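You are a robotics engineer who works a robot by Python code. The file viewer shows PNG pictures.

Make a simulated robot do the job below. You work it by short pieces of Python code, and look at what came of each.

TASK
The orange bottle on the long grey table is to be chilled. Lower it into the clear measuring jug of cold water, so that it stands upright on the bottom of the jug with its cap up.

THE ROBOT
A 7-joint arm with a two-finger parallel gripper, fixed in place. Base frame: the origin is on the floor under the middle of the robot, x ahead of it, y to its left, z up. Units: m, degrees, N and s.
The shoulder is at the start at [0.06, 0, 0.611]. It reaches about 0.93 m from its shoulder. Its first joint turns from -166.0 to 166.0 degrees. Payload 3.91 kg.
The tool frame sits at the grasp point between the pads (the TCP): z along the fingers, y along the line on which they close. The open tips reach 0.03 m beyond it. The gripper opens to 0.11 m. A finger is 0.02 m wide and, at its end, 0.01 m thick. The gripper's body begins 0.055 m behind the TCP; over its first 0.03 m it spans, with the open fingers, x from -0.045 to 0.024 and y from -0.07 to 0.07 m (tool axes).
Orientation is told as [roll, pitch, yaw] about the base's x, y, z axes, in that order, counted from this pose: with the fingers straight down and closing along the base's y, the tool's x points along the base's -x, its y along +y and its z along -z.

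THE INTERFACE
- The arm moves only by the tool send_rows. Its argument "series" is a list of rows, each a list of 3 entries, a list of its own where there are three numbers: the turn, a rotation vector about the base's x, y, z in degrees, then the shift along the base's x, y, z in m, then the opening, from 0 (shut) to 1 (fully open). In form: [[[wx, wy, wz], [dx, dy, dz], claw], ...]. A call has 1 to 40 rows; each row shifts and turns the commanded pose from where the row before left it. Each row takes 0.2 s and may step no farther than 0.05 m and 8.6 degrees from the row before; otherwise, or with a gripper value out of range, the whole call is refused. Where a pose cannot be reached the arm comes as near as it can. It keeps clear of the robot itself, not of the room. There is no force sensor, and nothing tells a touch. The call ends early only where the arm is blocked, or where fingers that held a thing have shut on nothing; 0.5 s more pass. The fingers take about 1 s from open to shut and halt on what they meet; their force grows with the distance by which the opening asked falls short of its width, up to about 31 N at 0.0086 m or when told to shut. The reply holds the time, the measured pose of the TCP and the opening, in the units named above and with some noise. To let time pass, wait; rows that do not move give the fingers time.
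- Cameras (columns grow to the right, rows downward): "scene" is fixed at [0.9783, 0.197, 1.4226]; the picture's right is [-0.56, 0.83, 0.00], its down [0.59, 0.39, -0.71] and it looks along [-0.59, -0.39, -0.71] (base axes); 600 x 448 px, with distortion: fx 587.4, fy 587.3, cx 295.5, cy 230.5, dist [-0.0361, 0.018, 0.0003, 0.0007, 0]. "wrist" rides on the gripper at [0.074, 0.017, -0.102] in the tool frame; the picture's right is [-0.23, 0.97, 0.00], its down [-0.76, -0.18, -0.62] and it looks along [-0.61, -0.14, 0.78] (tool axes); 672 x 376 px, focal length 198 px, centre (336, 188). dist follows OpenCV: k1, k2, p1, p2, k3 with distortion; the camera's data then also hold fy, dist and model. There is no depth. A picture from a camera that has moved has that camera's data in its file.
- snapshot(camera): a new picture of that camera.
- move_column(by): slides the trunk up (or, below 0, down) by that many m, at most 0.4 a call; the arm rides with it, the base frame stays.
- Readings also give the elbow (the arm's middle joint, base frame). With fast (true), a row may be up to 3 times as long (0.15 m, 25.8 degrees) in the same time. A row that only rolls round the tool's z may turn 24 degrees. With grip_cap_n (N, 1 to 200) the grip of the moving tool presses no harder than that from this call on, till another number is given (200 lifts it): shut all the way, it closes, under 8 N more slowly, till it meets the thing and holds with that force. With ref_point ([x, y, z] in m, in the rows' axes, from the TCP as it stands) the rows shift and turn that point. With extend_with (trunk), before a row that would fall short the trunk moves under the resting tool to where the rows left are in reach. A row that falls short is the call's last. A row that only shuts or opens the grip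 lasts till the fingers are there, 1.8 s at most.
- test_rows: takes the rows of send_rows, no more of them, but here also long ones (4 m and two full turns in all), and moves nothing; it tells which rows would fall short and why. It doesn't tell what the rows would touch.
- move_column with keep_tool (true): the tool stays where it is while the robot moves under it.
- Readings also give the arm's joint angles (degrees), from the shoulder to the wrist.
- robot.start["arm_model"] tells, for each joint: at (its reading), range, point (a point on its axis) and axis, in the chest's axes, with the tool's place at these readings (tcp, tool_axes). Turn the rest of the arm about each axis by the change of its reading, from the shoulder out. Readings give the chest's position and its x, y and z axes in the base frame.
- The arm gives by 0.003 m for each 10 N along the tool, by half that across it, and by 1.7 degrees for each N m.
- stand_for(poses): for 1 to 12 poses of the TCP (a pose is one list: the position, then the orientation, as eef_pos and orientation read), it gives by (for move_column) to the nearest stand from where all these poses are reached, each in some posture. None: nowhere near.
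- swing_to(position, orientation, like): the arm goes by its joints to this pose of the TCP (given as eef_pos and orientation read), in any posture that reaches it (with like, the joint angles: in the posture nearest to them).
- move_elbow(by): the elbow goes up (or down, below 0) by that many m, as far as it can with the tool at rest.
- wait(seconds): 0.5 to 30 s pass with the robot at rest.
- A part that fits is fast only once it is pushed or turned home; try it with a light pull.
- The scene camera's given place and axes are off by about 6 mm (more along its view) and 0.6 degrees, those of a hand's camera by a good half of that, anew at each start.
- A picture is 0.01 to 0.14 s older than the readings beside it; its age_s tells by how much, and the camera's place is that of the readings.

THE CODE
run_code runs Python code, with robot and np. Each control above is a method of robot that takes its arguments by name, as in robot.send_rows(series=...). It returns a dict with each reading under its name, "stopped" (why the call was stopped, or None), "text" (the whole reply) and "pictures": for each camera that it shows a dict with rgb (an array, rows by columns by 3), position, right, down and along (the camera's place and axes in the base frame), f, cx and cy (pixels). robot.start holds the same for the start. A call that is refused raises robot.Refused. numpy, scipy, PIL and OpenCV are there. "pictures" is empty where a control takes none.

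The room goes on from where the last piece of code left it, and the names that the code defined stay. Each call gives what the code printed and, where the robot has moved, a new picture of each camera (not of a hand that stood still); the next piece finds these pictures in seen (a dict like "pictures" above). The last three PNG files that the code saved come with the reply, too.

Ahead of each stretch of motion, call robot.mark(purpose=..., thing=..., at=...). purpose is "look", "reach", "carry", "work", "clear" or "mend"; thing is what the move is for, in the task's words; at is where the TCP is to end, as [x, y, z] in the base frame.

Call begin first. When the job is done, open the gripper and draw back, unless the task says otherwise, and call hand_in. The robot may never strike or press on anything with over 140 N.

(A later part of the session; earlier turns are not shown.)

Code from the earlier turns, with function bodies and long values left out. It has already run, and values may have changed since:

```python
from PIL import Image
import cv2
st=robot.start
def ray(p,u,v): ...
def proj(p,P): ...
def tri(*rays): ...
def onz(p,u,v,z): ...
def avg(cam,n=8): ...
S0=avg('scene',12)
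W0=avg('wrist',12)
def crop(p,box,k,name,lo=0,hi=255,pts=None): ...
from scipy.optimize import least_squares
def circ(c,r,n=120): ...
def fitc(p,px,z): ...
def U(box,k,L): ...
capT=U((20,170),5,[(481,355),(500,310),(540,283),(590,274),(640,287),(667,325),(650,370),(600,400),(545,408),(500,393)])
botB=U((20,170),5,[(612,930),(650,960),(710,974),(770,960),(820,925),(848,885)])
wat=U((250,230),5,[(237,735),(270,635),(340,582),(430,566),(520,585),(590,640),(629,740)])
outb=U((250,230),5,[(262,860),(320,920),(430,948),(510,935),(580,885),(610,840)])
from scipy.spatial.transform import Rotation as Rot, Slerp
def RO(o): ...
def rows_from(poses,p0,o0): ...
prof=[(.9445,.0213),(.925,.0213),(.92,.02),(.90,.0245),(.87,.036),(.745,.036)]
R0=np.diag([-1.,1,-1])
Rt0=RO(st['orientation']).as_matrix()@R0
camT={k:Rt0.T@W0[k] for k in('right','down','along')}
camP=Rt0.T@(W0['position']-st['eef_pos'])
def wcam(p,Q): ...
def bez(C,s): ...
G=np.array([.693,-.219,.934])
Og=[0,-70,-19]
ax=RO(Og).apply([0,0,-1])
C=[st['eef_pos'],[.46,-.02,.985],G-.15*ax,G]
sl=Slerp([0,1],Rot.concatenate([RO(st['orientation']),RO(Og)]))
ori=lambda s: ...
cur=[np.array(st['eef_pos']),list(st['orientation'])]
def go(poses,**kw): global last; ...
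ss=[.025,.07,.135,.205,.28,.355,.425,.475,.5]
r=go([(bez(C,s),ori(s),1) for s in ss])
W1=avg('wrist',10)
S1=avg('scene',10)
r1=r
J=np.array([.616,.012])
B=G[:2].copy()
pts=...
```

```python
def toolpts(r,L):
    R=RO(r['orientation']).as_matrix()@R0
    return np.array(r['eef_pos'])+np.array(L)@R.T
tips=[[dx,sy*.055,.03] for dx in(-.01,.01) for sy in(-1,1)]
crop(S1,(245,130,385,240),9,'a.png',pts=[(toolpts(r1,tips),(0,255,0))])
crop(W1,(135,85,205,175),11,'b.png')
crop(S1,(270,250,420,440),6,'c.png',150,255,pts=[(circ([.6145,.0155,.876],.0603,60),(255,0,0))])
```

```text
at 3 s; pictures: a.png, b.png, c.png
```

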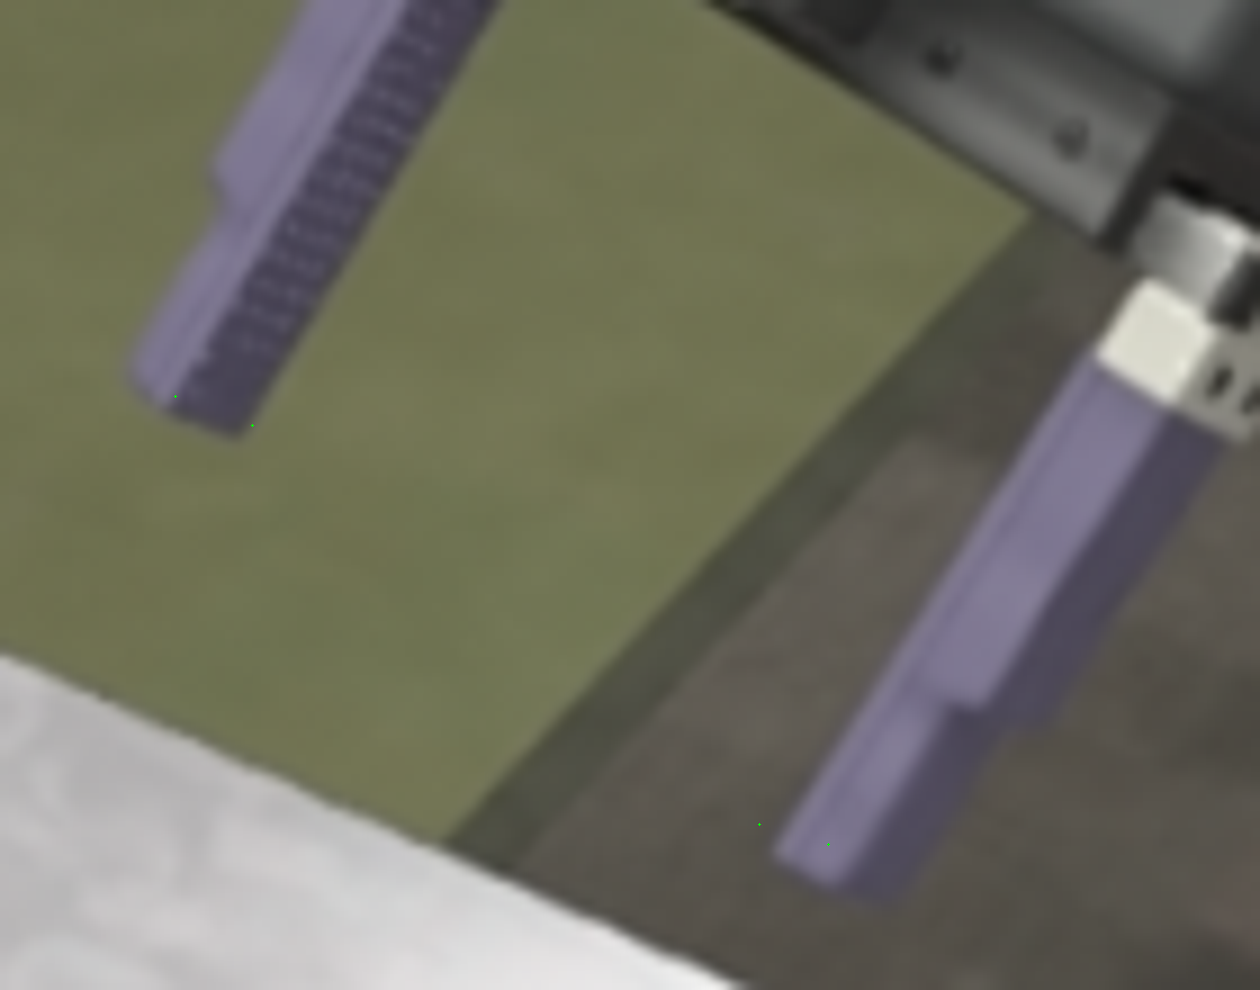

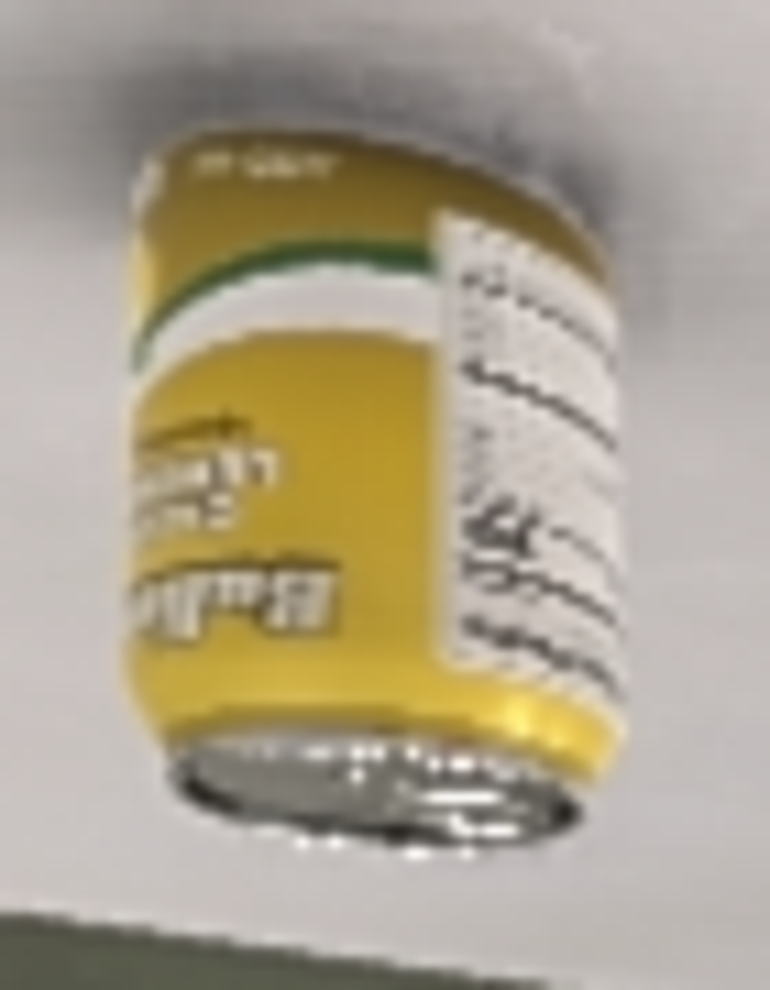

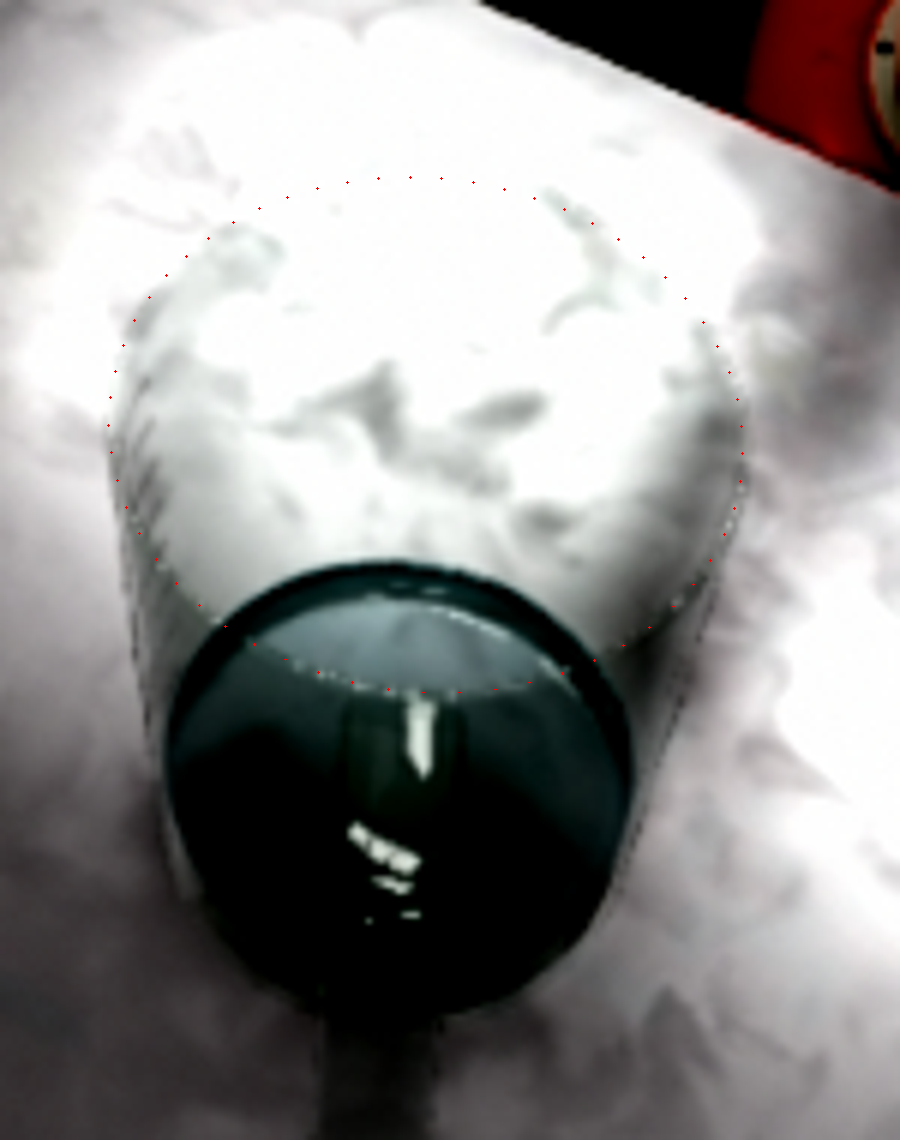

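```python
def corr(p,e):
    A=np.c_[p['right'],p['down'],p['along']]
    q=dict(p);q['position']=p['position']+A@e[:3];A2=A@Rot.from_rotvec(e[3:6]).as_matrix()
    q['right'],q['down'],q['along']=A2.T;return q
def cres(p,c,r,px):
    Q=proj(p,circ(c,r,361));out=[]
    ctr=Q.mean(0)
    for u in np.array(px):
        i=np.argmin(((Q[:-1]+Q[1:])/2-u).__pow__(2).sum(1));t=Q[i+1]-Q[i];n=np.array([t[1],-t[0]])/np.linalg.norm(t)
        out.append((u-Q[i])@n)
    return np.array(out)
rimS=U((270,250),6,[(108,430),(135,320),(225,228),(550,192),(700,320),(747,430),(741,487),(722,540),(677,602),(625,646),(560,675),(450,692),(385,689),(325,674),(217,622)])
rimW=U((360,0),7,[(216,705),(262,789),(330,814),(420,822),(500,810),(900,668),(1000,607),(1120,505),(1200,410),(1232,320)])
watW=U((360,0),7,[(168,40),(190,115),(260,175),(350,196),(450,177),(560,120),(690,15)])
capW=U((240,55),7,[(321,968),(498,950),(410,975),(410,948),(360,977),(460,967)])
botW=U((240,55),7,[(225,115),(270,83),(330,72),(390,83),(445,115)])
outW0=U((260,170),10,[(380,285),(440,257),(510,250),(590,265),(660,305),(697,350)])
def model(x,full=False):
    es,ew=x[:6],x[6:12];hw,tz=x[12:14];bx,by,bz,br,jx,jy,jz,jr,wz,wr,tzb,bbr,jbr=x[14:27];can=x[27:30];l1=x[30:33];ex=x[33];l2=x[34:37]
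    s=corr(S0,es);w0=corr(W0,ew);w1=corr(W1,ew);R={}
    R['prior']=np.r_[es/[.004,.004,.009,.007,.007,.007],ew/[.0025,.0025,.005,.004,.004,.004],(hw-.0555)/.001,(tz-.03)/.001]
    R['tipW']=(proj(w0,toolpts(st,[[.01,-hw,tz],[-.01,-hw,tz],[.01,hw,tz],[-.01,hw,tz]]))-U((180,100),4,[(316,254),(358,330),(911,126),(912,221)])).ravel()/.8
    R['tipS1']=(proj(s,toolpts(r1,[[-.01,-hw,tz],[.01,-hw,tz],[-.01,hw,tz]]))-U((245,130),9,[(168,410),(240,441),(772,855)])).ravel()/.8
    R['tipS0']=(proj(s,toolpts(st,[[-.01,-hw,tz],[-.01,hw,tz]]))-U((440,90),6,[(156,653),(695,863)])).ravel()/1
    R['cap']=np.r_[cres(s,[bx,by,bz],br,capT),cres(w1,[bx,by,bz],br,capW)]/.6
    R['rim']=np.r_[cres(s,[jx,jy,jz],jr,rimS),cres(w1,[jx,jy,jz],jr,rimW)]/1
    R['wat']=np.r_[cres(s,[jx,jy,wz],wr,wat),cres(w1,[jx,jy,wz],wr,watW)]/.7
    R['bb']=np.r_[cres(s,[bx,by,tzb+.003],bbr,botB),cres(w1,[bx,by,tzb+.003],bbr,botW)]/1
    R['jb']=np.r_[cres(s,[jx,jy,tzb],jbr,outb),cres(w0,[jx,jy,tzb],jbr,outW0)]/1
    R['can']=np.r_[proj(s,can)-U((20,170),5,[(198,137)]),proj(w0,can)-U((60,130),4,[(184,620)]),proj(w1,can)-U((135,85),11,[(375,788)])].ravel()/.6
    R['l1']=np.r_[proj(s,l1)-U((20,170),5,[(308,192)]),proj(w1,l1)-U((135,85),11,[(443,660)])].ravel()/.8
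    R['edge']=np.array([onz(s,u,v,tzb)[0]-ex for u,v in((300,226),(599,363))]+[onz(w0,u,v,tzb)[0]-ex for u,v in((209,130),(671,12))])/.003
    if full:return R
    return np.concatenate(list(R.values())+[l2])
x0=np.r_[np.zeros(12),.055,.03,.693,-.219,.944,.021,.616,.012,.876,.06,.757,.05,.735,.035,.051,.63,-.46,.847,.61,-.43,.83,.395,0,0,0]
res=least_squares(model,x0,x_scale=.003,diff_step=None);X=res.x
sd=np.sqrt(np.diag(np.linalg.inv(res.jac.T@res.jac)))
np.set_printoptions(suppress=True,linewidth=160)
print(X[:14].round(4))
for n,a,b in zip('bx,by,bz,br,jx,jy,jz,jr,wz,wr,tz,bbr,jbr'.split(','),X[14:27],sd[14:27]):print(n,round(a,4),round(b,4))
for k,v in model(X,True).items():print(k,v.round(1))
```

```text
[ 0.0003 -0.0058  0.0117 -0.0028 -0.0015  0.0079  0.0032  0.0006  0.0006  0.0024  0.0037  0.0005  0.0558  0.0304]
bx 0.6883 0.0013
by -0.2146 0.0009
bz 0.9499 0.001
br 0.0209 0.0003
jx 0.6151 0.0009
jy 0.0129 0.0006
jz 0.884 0.001
jr 0.059 0.0004
wz 0.7644 0.0016
wr 0.0494 0.0005
tz 0.7401 0.002
bbr 0.0345 0.001
jbr 0.0476 0.0008
prior [ 0.1 -1.4  1.3 -0.4 -0.2  1.1  1.3  0.2  0.1  0.6  0.9  0.1  0.3  0.4]
tipW [-0.7 -0.7  0.3  1.   0.1 -0.6  0.1  1.1]
tipS1 [-0.2  1.   0.8  0.6  0.1  0.3]
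tipS0 [-0.1 -0.4 -0.2 -0.7]
cap [ 0.6  0.1 -0.3  0.2  0.7  0.3 -0.4 -0.1 -0.3 -0.3 -0.8  0.2 -0.7 -0.  -0.7 -0.2]
rim [-0.1  0.2  0.4 -1.1  0.9 -0.4 -0.   0.1  0.1 -0.4 -0.3  0.  -0.2  0.  -0.3  0.1  0.2 -0.  -0.6 -0.1 -0.4 -0.4  0.3  0.4  0.4]
wat [ 0.2 -0.1 -0.2  0.  -0.6 -0.3 -0.2  0.3 -0.2  0.7 -0.  -0.2  0.3  0.1]
bb [-0.1  0.4  0.2  0.3  0.3 -0.2  0.1 -0.4 -0.6 -0.4  0. ]
jb [-0.8 -0.7  0.7  0.5  0.2 -0.8  0.8  0.2 -0.  -0.   0.3  0.6]
can [-0.  -0.1  0.3  0.4 -0.3 -0.3]
l1 [ 0.   0.1 -0.   0.1]
edge [ 0.2  0.1  0.5 -0.7]
at 3 s; pictures: none, as the robot has not moved
```

```python
G2=np.array([.6883,-.2146,.938])
robot.mark(purpose='reach',thing='orange bottle',at=G2.tolist())
ss=[.525,.575,.64,.705,.77,.83,.885,.93,.965,.988,1]
r=go([(bez(C,s)+(G2-G)*min(1,(s-.5)/.3),ori(s),1-.25*min(1,(s-.5)/.3)) for s in ss])
W2=avg('wrist',6);S2=avg('scene',6);r2=r
pts=[(circ([*G2[:2],.950],.0209,40),(0,0,255)),(toolpts(r2,[[0,y,0] for y in np.linspace(-.041,.041,21)]),(0,255,0))]
crop(corr(S2,X[:6]),(70,150,250,330),6,'a.png',pts=pts)
crop(corr(W2,X[6:12]),(220,80,460,250),5,'b.png',pts=pts)
```

```text
cmd [ 0.6883 -0.2146  0.938 ] [  0. -70. -19.] stopped None
t: 5.6
eef_pos: [0.6874, -0.2142, 0.9374]
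orientation: [-0.1, -69.8, -18.8]
gripper_width: 0.082
joint angles: [6.3, 13.9, -16.6, 75.4, 13.0, 21.4, -9.6]
elbow: [0.1859, -0.0253, 0.9654]
joints allow a turn about the tool's z of: [210.0, -210.0]
trunk travel left (down, up): [-0.166, 0.024]
chest position: [0.0011, 0.0007, 0.6112]
chest axes: [[1.0, 0.0, -0.002], [0.0, 1.0, -0.0003], [0.002, 0.0003, 1.0]]
at 6 s; pictures: scene, wrist, a.png, b.png
```

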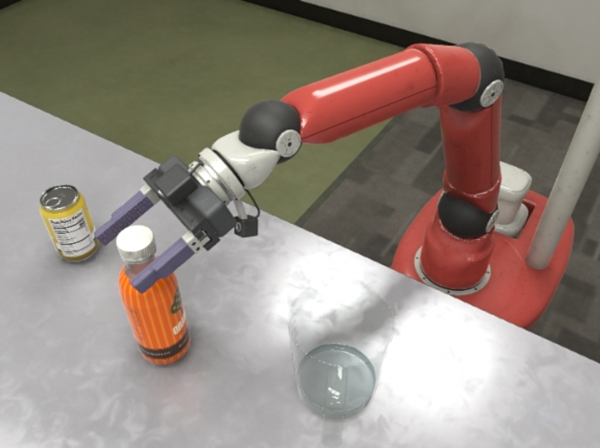

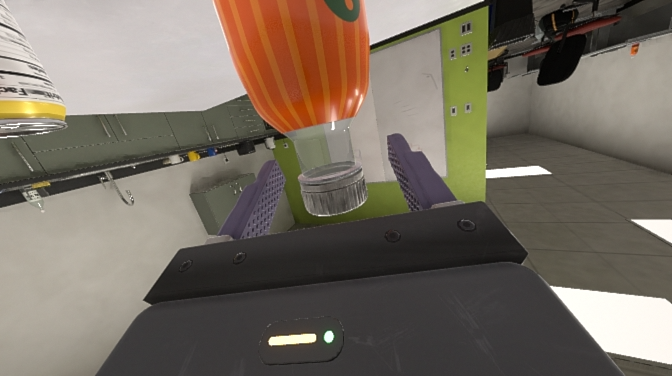

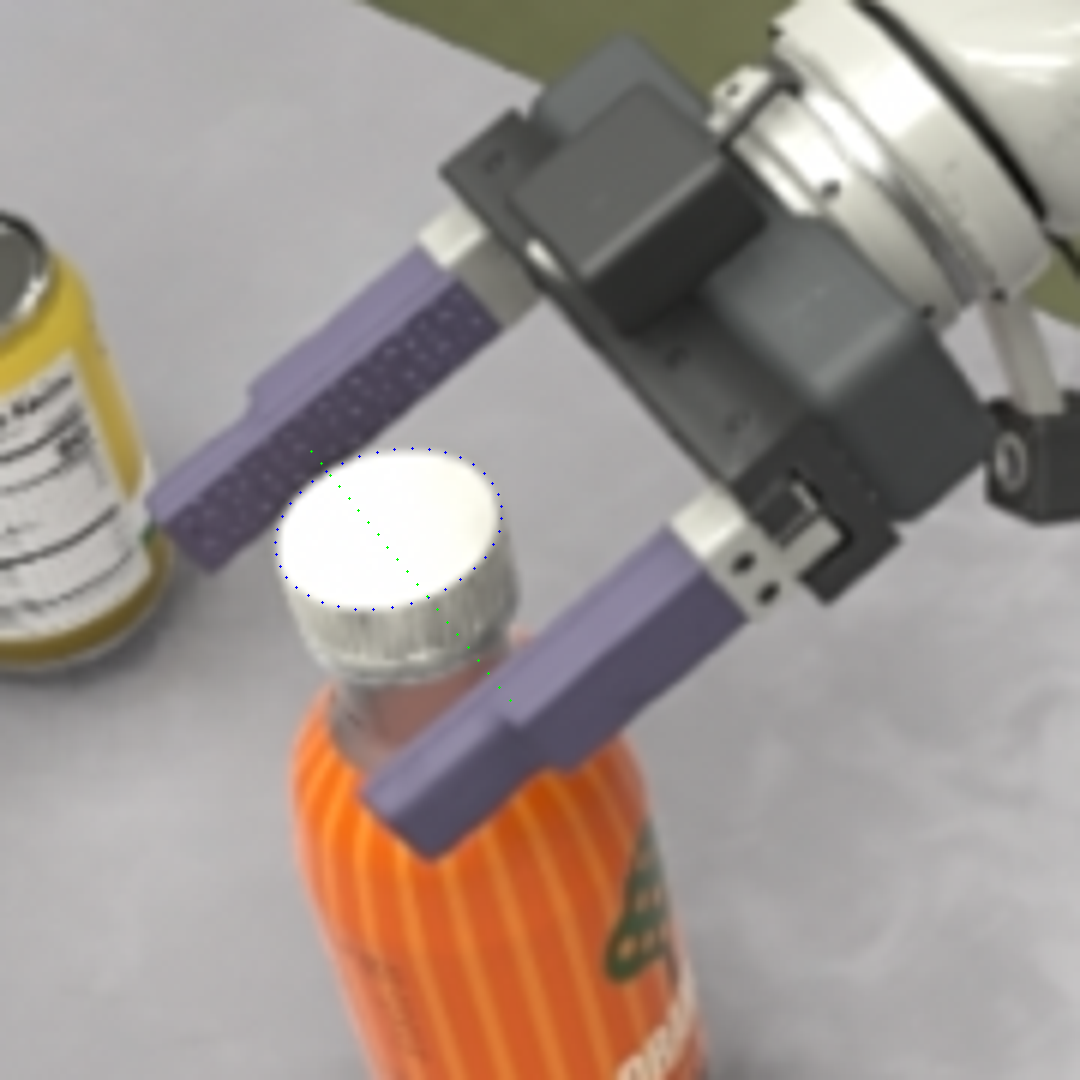

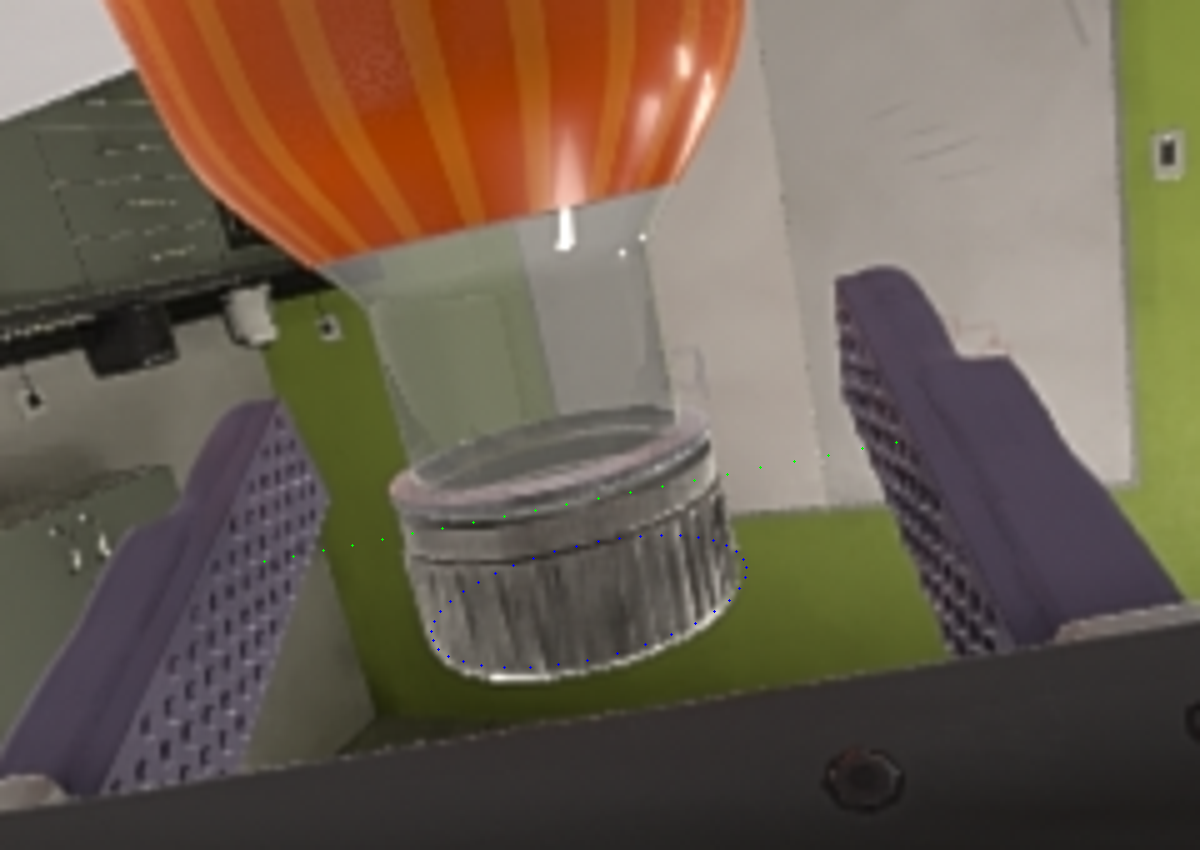

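```python
r=go([(cur[0],cur[1],0)]);r3=r
W3=avg('wrist',6);S3=avg('scene',6)
J=np.array([.6151,.0129]);H=1.112
Cc=[G2,G2+[0,0,.10],[.67,-.19,1.135],[.63,-.06,1.125],[*J,1.125],[*J,H-.005]]
n=20
ts=np.linspace(0,1,n+1)[1:];ss=ts*ts*(3-2*ts)
carry=[]
for s in ss:
    p=bez(Cc,s);f=(p[1]-G2[1])/(J[1]-G2[1])
    carry.append((p,[0,-70,-19+14*f],0));print(p.round(3),'gap',round(np.hypot(*(p[:2]-J))-.095,3),'over rim',round(p[2]-.198-.884,3))
print(robot.test_rows(series=rows_from(carry+[([*J,.945],[0,-70,-5],0)],*cur))['text'])
```

```text
cmd [ 0.6883 -0.2146  0.938 ] [  0. -70. -19.] stopped None
t: 6.7
eef_pos: [0.6879, -0.2144, 0.9377]
orientation: [-0.2, -69.8, -18.7]
gripper_width: 0.0398
joint angles: [6.4, 14.1, -16.6, 75.2, 13.0, 21.7, -9.6]
elbow: [0.1859, -0.0253, 0.9654]
joints allow a turn about the tool's z of: [210.0, -210.0]
trunk travel left (down, up): [-0.166, 0.024]
chest position: [0.0012, 0.0008, 0.6111]
chest axes: [[1.0, 0.0001, -0.0021], [-0.0001, 1.0, -0.0004], [0.0021, 0.0004, 1.0]]
[ 0.688 -0.215  0.942] gap 0.144 over rim -0.14
[ 0.688 -0.214  0.952] gap 0.144 over rim -0.13
[ 0.688 -0.214  0.968] gap 0.143 over rim -0.114
[ 0.686 -0.211  0.989] gap 0.14 over rim -0.093
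[ 0.684 -0.206  1.012] gap 0.135 over rim -0.07
[ 0.68  -0.197  1.036] gap 0.125 over rim -0.046
[ 0.674 -0.184  1.06 ] gap 0.111 over rim -0.022
[ 0.667 -0.165  1.08 ] gap 0.091 over rim -0.002
[ 0.659 -0.142  1.096] gap 0.066 over rim 0.014
[ 0.651 -0.116  1.108] gap 0.039 over rim 0.026
[ 0.642 -0.088  1.116] gap 0.01 over rim 0.034
[ 0.634 -0.061  1.119] gap -0.018 over rim 0.037
[ 0.628 -0.038  1.12 ] gap -0.043 over rim 0.038
[ 0.623 -0.018  1.119] gap -0.063 over rim 0.037
[ 0.619 -0.004  1.117] gap -0.078 over rim 0.035
[0.617 0.005 1.115] gap -0.087 over rim 0.033
[0.616 0.01  1.112] gap -0.092 over rim 0.03
[0.615 0.012 1.109] gap -0.094 over rim 0.027
[0.615 0.013 1.108] gap -0.095 over rim 0.026
[0.615 0.013 1.107] gap -0.095 over rim 0.025
every row is in reach
at 7 s; pictures: scene, wrist
```

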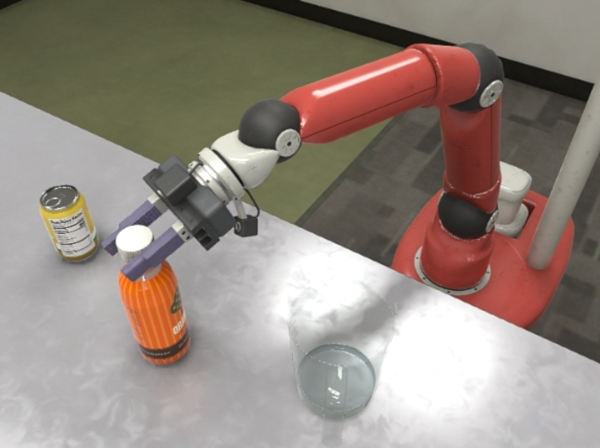

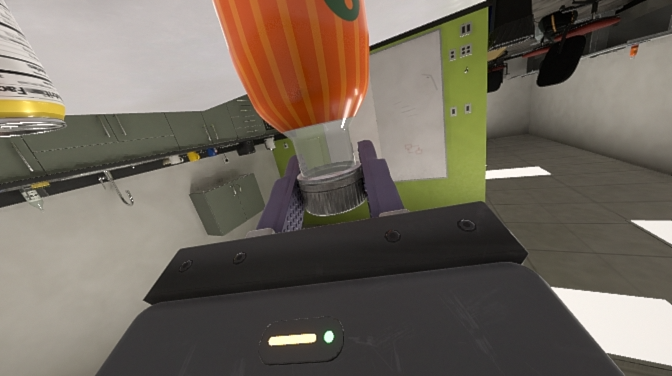

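```python
robot.mark(purpose='carry',thing='orange bottle',at=[.6151,.0129,.950])
r=go(carry);r4=r
W4=avg('wrist',6);S4=avg('scene',6)
p=np.array(r4['eef_pos'])
pts=[(circ(p+[0,0,.0125],.0209,40),(0,0,255)),(circ(p+[0,0,-.1945],.0345,50),(0,0,255)),(circ([*J,.884],.059,60),(255,0,0))]
crop(corr(S4,X[:6]),(250,90,450,440),3,'a.png',pts=pts)
Image.fromarray(np.vstack([W3['rgb'][:240,180:440],W4['rgb'][:240,180:440]]).astype(np.uint8)).resize((650,1200),Image.BICUBIC).save('b.png')
```

```text
cmd [0.6151 0.0129 1.107 ] [  0. -70.  -5.] stopped None
t: 11.9
eef_pos: [0.6153, 0.0134, 1.1082]
orientation: [0.2, -70.0, -5.4]
gripper_width: 0.0398
joint angles: [-16.4, 6.2, -14.4, 55.1, -8.2, 49.2, 9.5]
elbow: [0.1375, 0.0122, 0.9795]
joints allow a turn about the tool's z of: [160.0, -180.0]
trunk travel left (down, up): [-0.166, 0.024]
chest position: [0.0011, 0.0007, 0.61]
chest axes: [[1.0, 0.0, -0.0021], [0.0, 1.0, -0.0013], [0.0021, 0.0013, 1.0]]
at 12 s; pictures: scene, wrist, a.png, b.png
```

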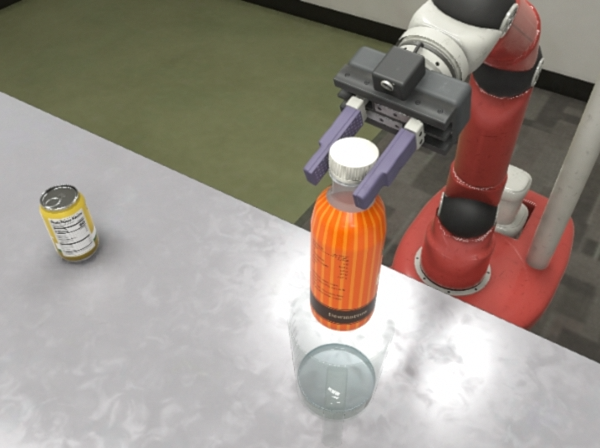

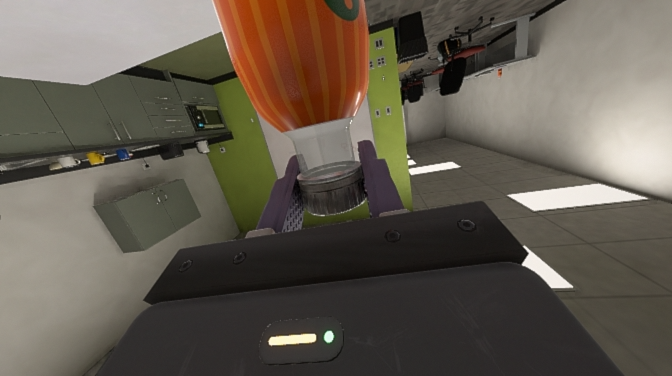

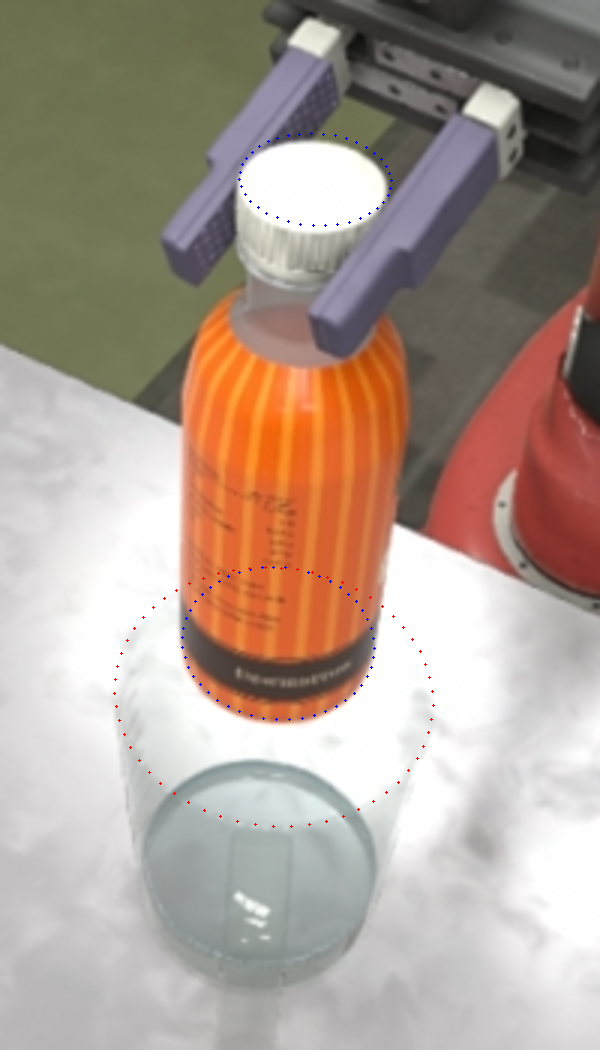

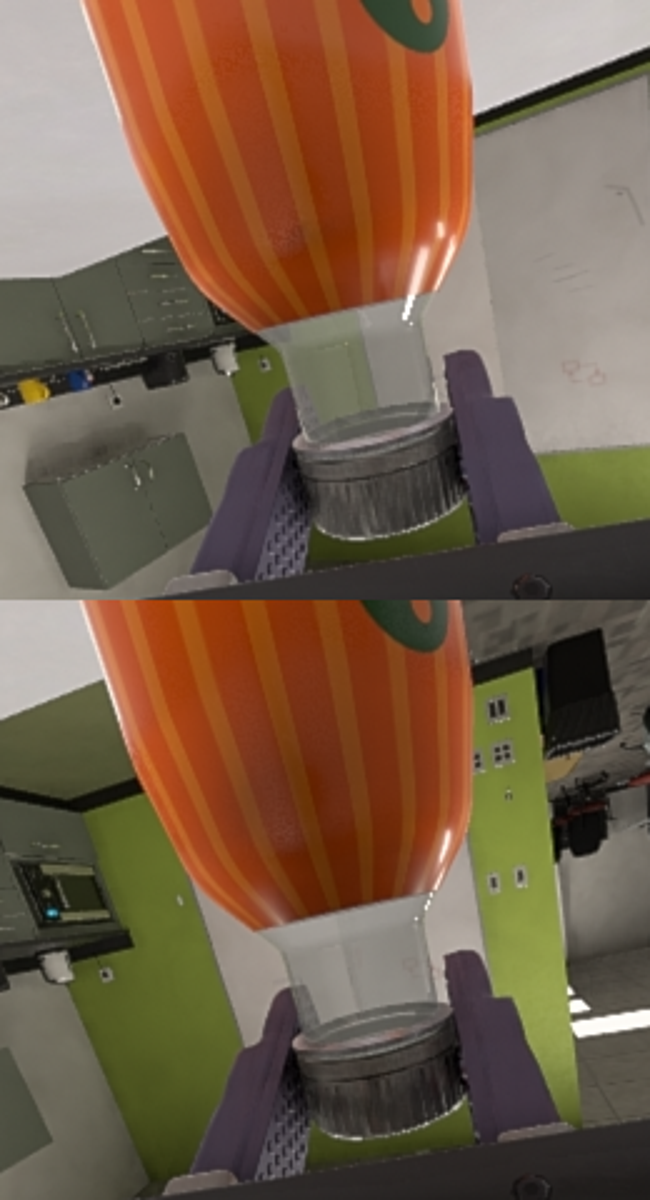

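```python
s=corr(S0,X[:6]);w0=corr(W0,X[6:12]);w1=corr(W1,X[6:12])
nearS=U((250,230),5,[(283,845),(360,892),(440,904),(520,888),(575,850)])
farS=U((270,250),6,[(430,606),(470,620),(510,638),(548,665),(380,598),(320,607)])
farW1=U((360,0),7,[(247,88),(300,110),(370,113),(450,90),(530,50),(600,5)])
farW0=U((260,170),10,[(345,520),(410,558),(480,575),(630,553),(695,510)])
nearW0=U((260,170),10,[(400,322),(480,310),(580,322),(660,360)])
for name,L in(('scene',[(s,nearS),(s,farS)]),('far',[(s,farS),(w1,farW1),(w0,farW0)]),('near',[(s,nearS),(w0,nearW0)]),('same side',[(s,nearS),(w1,farW1),(w0,farW0)])):
    q=least_squares(lambda q:np.concatenate([cres(c,[*J,q[0]],q[1],px) for c,px in L]),[.752,.046],x_scale=.003)
    print(name,q.x.round(4),q.fun.round(1))
crop(S4,(285,330,390,430),10,'a.png',90,230)
```

```text
scene [0.7555 0.0443] [-1.7  0.2  1.   0.5 -0.3  0.2  0.7  0.5  0.2 -0.5 -0.7]
far [0.7496 0.0473] [-0.4  0.2  0.2  0.2 -1.1 -1.1  0.7  0.5  0.2  0.3  0.1 -0.6 -0.2 -0.1  0.1  0.5  0.1]
near [0.7566 0.0451] [-1.4  0.3  1.1  0.7  0.  -0.3 -0.1 -0.4 -0.7]
same side [0.7535 0.0437] [-1.7  0.4  1.3  0.7 -0.4 -0.8 -0.1  0.2  0.6  0.5 -0.3 -0.3  0.2  0.5  0.5 -0.7]
at 12 s; pictures: a.png
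```

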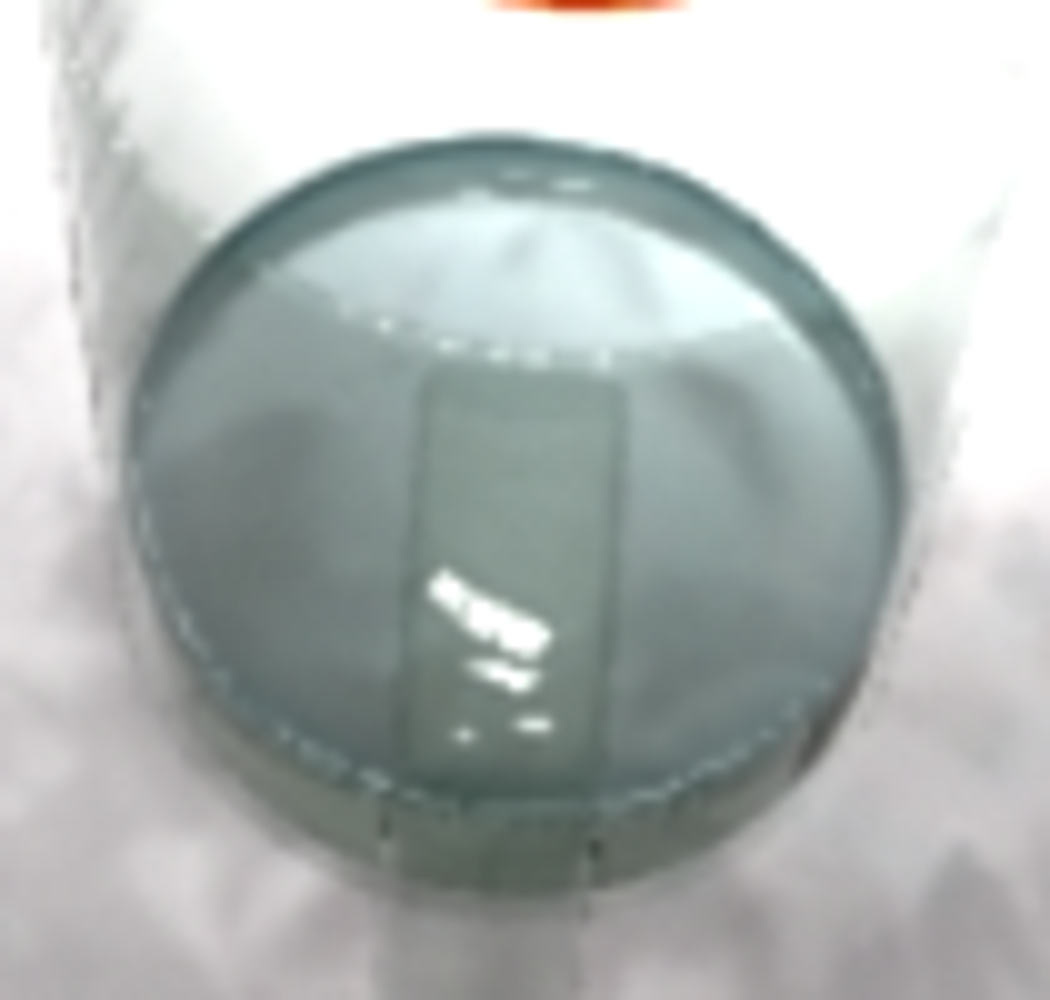

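```python
n=14;ts=np.linspace(0,1,n+1)[1:];ss=ts*ts*(3-2*ts);ss=1-(1-ss)**1.2
z0=cur[0][2]
r=go([([*J,z0+(.949-z0)*s],[0,-70,-5],0) for s in ss]);r5=r
W5=avg('wrist',6);S5=avg('scene',8)
p=np.array(r5['eef_pos'])
pts=[(circ(p+[0,0,.0125],.0209,40),(0,0,255)),(circ(p+[0,0,-.1945],.0345,50),(0,0,255)),(circ([*J,.884],.059,60),(255,0,0))]
crop(corr(S5,X[:6]),(270,190,430,440),5,'a.png',pts=pts)
Image.fromarray(np.vstack([W4['rgb'][:240,180:440],W5['rgb'][:240,180:440]]).astype(np.uint8)).resize((650,1200),Image.BICUBIC).save('b.png')
```

```text
cmd [0.6151 0.0129 0.949 ] [  0. -70.  -5.] stopped None
t: 15.3
eef_pos: [0.6134, 0.0124, 0.9483]
orientation: [0.2, -70.2, -5.1]
gripper_width: 0.0398
joint angles: [-16.8, -3.7, -11.5, 94.5, -28.4, 21.4, 29.6]
elbow: [0.0776, -0.0024, 0.9837]
joints allow a turn about the tool's z of: [140.0, -210.0]
trunk travel left (down, up): [-0.166, 0.024]
chest position: [0.0009, 0.0006, 0.61]
chest axes: [[1.0, 0.0, -0.0017], [0.0, 1.0, -0.0011], [0.0017, 0.0011, 1.0]]
at 15 s; pictures: scene, wrist, a.png, b.png
```

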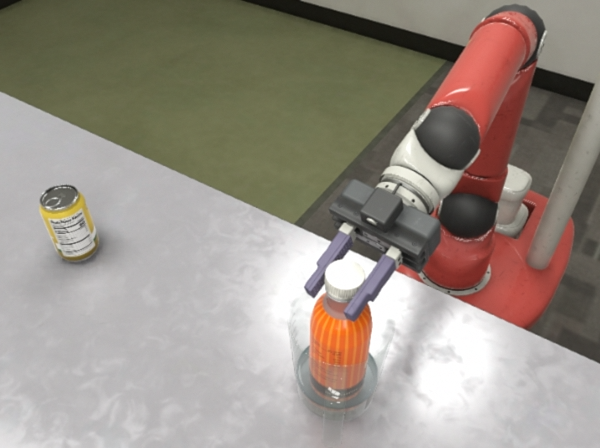

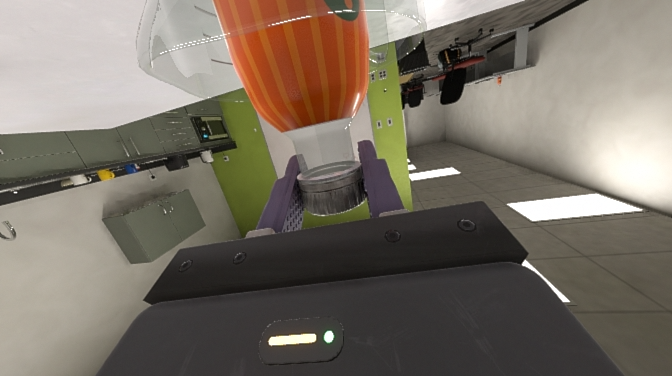

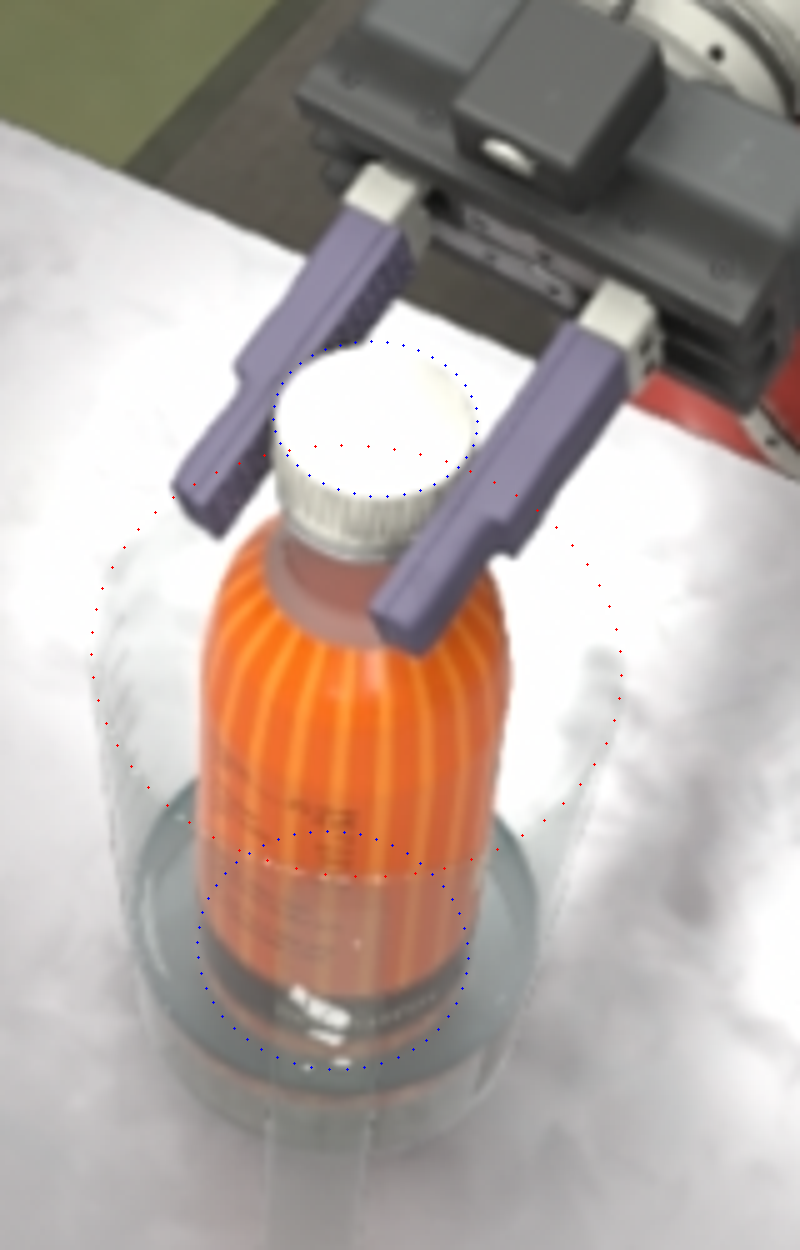

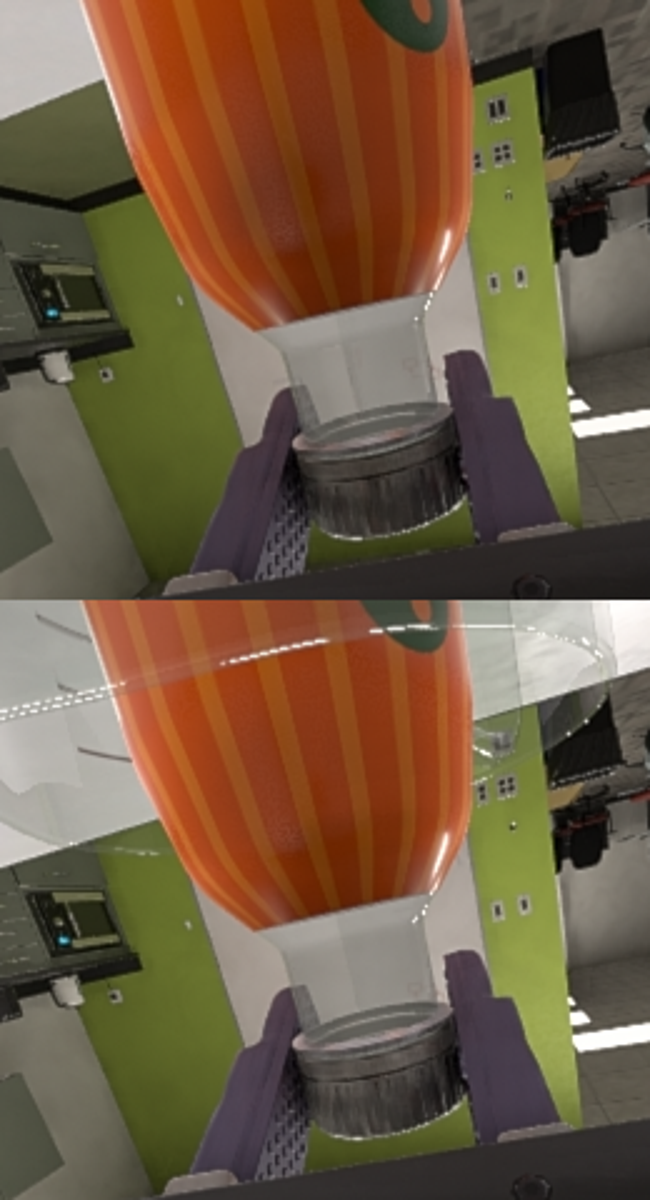

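```python
def shift(A,B,box):
    x0,y0,x1,y1=box
    a=A['rgb'][...,1].astype(np.float32);b=B['rgb'][...,1].astype(np.float32)
    M=np.array([[1,0,x0],[0,1,y0]],np.float32)
    c,M=cv2.findTransformECC(a[y0:y1,x0:x1].copy(),b,M,cv2.MOTION_TRANSLATION,(3,100,1e-6),None,1)
    return (M[:,2]-[x0,y0]).round(2),round(c,3)
r=go([([*J,z],[0,-70,-5],0) for z in(.947,.9453,.944)]);r6=r
W6=avg('wrist',6);S6=avg('scene',8)
print('expected',np.diff(proj(S5,[[*J,.935],[*J,.930]]),axis=0))
print('neck',shift(S5,S6,(318,296,344,325)),'finger',shift(S5,S6,(303,255,326,296)),'wrist cap',shift(W5,W6,(305,165,358,212)),'wrist shoulder',shift(W5,W6,(270,90,350,135)))
print('cam dz',W6['position']-W5['position'])
```

```text
cmd [0.6151 0.0129 0.944 ] [  0. -70.  -5.] stopped None
t: 16.1
eef_pos: [0.6128, 0.0121, 0.9441]
orientation: [0.2, -70.2, -5.4]
gripper_width: 0.0398
joint angles: [-16.6, -3.7, -11.2, 95.3, -29.3, 20.8, 30.8]
elbow: [0.0776, -0.0024, 0.9837]
joints allow a turn about the tool's z of: [140.0, -210.0]
trunk travel left (down, up): [-0.166, 0.024]
chest position: [0.0009, 0.0006, 0.61]
chest axes: [[1.0, 0.0, -0.0017], [0.0, 1.0, -0.0011], [0.0017, 0.0011, 1.0]]
expected [[-0.25375102  2.96586979]]
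neck (array([-0.2 ,  3.13]), 0.983) finger (array([-0.03,  3.06]), 0.999) wrist cap (array([0.02, 0.01]), 0.997) wrist shoulder (array([-0.01,  0.02]), 1.0)
cam dz [-0.00018333 -0.0003     -0.0038    ]
at 16 s; pictures: scene, wrist
```

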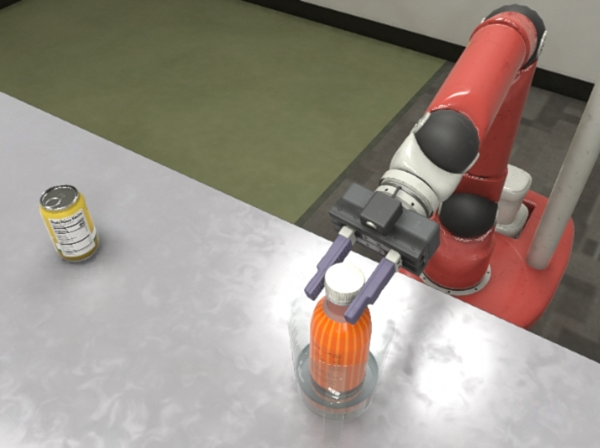

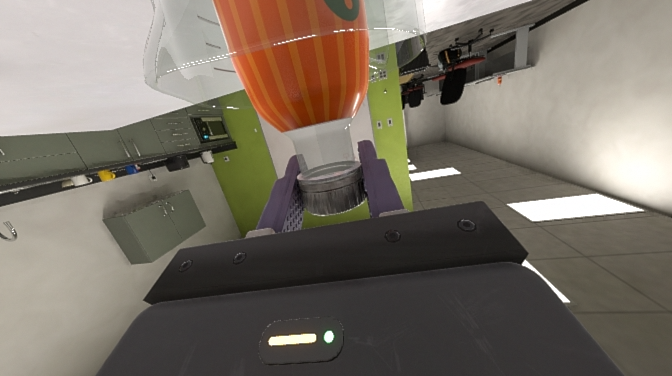

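```python
robot.mark(purpose='carry',thing='orange bottle',at=[.6151,.0129,.940])
r=go([([*J,z],[0,-70,-5],0) for z in(.9423,.9409,.9398)]);r7=r
W7=avg('wrist',6);S7=avg('scene',8)
print('expected',np.diff(proj(S5,[[*J,.930],[*J,.9258]]),axis=0))
print('neck',shift(S6,S7,(318,299,344,328)),'finger',shift(S6,S7,(303,258,326,299)),'wrist cap',shift(W6,W7,(305,165,358,212)),'wrist shoulder',shift(W6,W7,(270,90,350,135)))
print('cam dz',W7['position']-W6['position'])
```

```text
cmd [0.6151 0.0129 0.9398] [  0. -70.  -5.] stopped None
t: 17.0
eef_pos: [0.612, 0.0123, 0.9423]
orientation: [0.4, -70.5, -5.4]
gripper_width: 0.0398
joint angles: [-16.4, -3.8, -11.0, 95.9, -30.3, 20.1, 31.8]
elbow: [0.0741, -0.0049, 0.9883]
joints allow a turn about the tool's z of: [140.0, -210.0]
trunk travel left (down, up): [-0.166, 0.024]
chest position: [0.0008, -0.0001, 0.6107]
chest axes: [[1.0, 0.0, -0.001], [0.0, 1.0, -0.0012], [0.001, 0.0012, 1.0]]
expected [[-0.21100928  2.46569293]]
neck (array([0.62, 0.2 ]), 0.979) finger (array([0.72, 0.31]), 0.998) wrist cap (array([0.03, 0.08]), 0.988) wrist shoulder (array([0.11, 0.07]), 0.998)
cam dz [ 0.0002  0.0004 -0.002 ]
at 17 s; pictures: scene, wrist
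```

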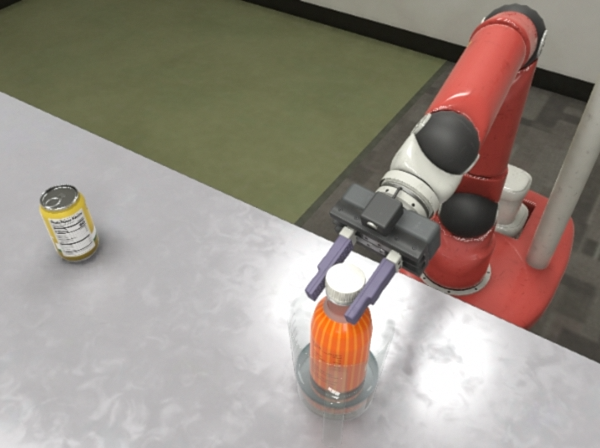

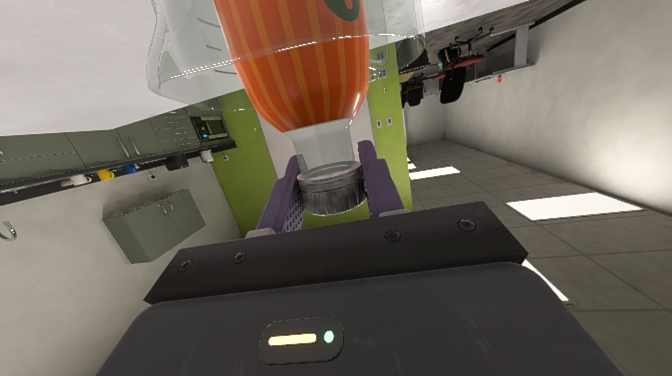

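```python
p0=cur[0].copy();a=RO(cur[1]).apply([0,0,-1]);p1=p0-.13*a+[0,0,.035]
n=8;ts=np.linspace(0,1,n+1)[1:];ss=ts*ts*(3-2*ts)
poses=[(p0,cur[1],.75)]+[(p0+(p1-p0)*s,cur[1],min(1,.75+.5*t)) for s,t in zip(ss,ts)]
t=robot.test_rows(series=rows_from(poses,*cur))['text'];print(t)
if 'every row is in reach' in t:
    robot.mark(purpose='clear',thing='orange bottle',at=p1.tolist())
    r=go(poses)
    W8=avg('wrist',6);S8=avg('scene',8)
    pts=[(circ([*J,.956],.0209,40),(0,0,255)),(circ([*J,.749],.0345,50),(0,0,255)),(circ([*J,.884],.059,60),(255,0,0))]
    crop(corr(S8,X[:6]),(270,220,420,440),5,'a.png',pts=pts)
    crop(corr(W8,X[6:12]),(200,0,460,180),4,'b.png',pts=pts)
    print('can',shift(S0,S8,(35,180,105,265)))
```

```text
every row is in reach
cmd [0.4934 0.0235 1.0193] [  0. -70.  -5.] stopped None
t: 20.4
eef_pos: [0.4928, 0.0223, 1.0205]
orientation: [-0.2, -70.0, -4.8]
gripper_width: 0.1099
joint angles: [-21.0, -19.0, -7.4, 96.1, -31.8, 37.5, 30.6]
elbow: [-0.0181, -0.0387, 0.9788]
joints allow a turn about the tool's z of: [170.0, -220.0]
trunk travel left (down, up): [-0.166, 0.024]
chest position: [0.0004, -0.0002, 0.6108]
chest axes: [[1.0, 0.0, -0.0002], [0.0, 1.0, -0.001], [0.0002, 0.001, 1.0]]
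can (array([ 0.01, -0.01]), 0.999)
at 20 s; pictures: scene, wrist, a.png, b.png
```

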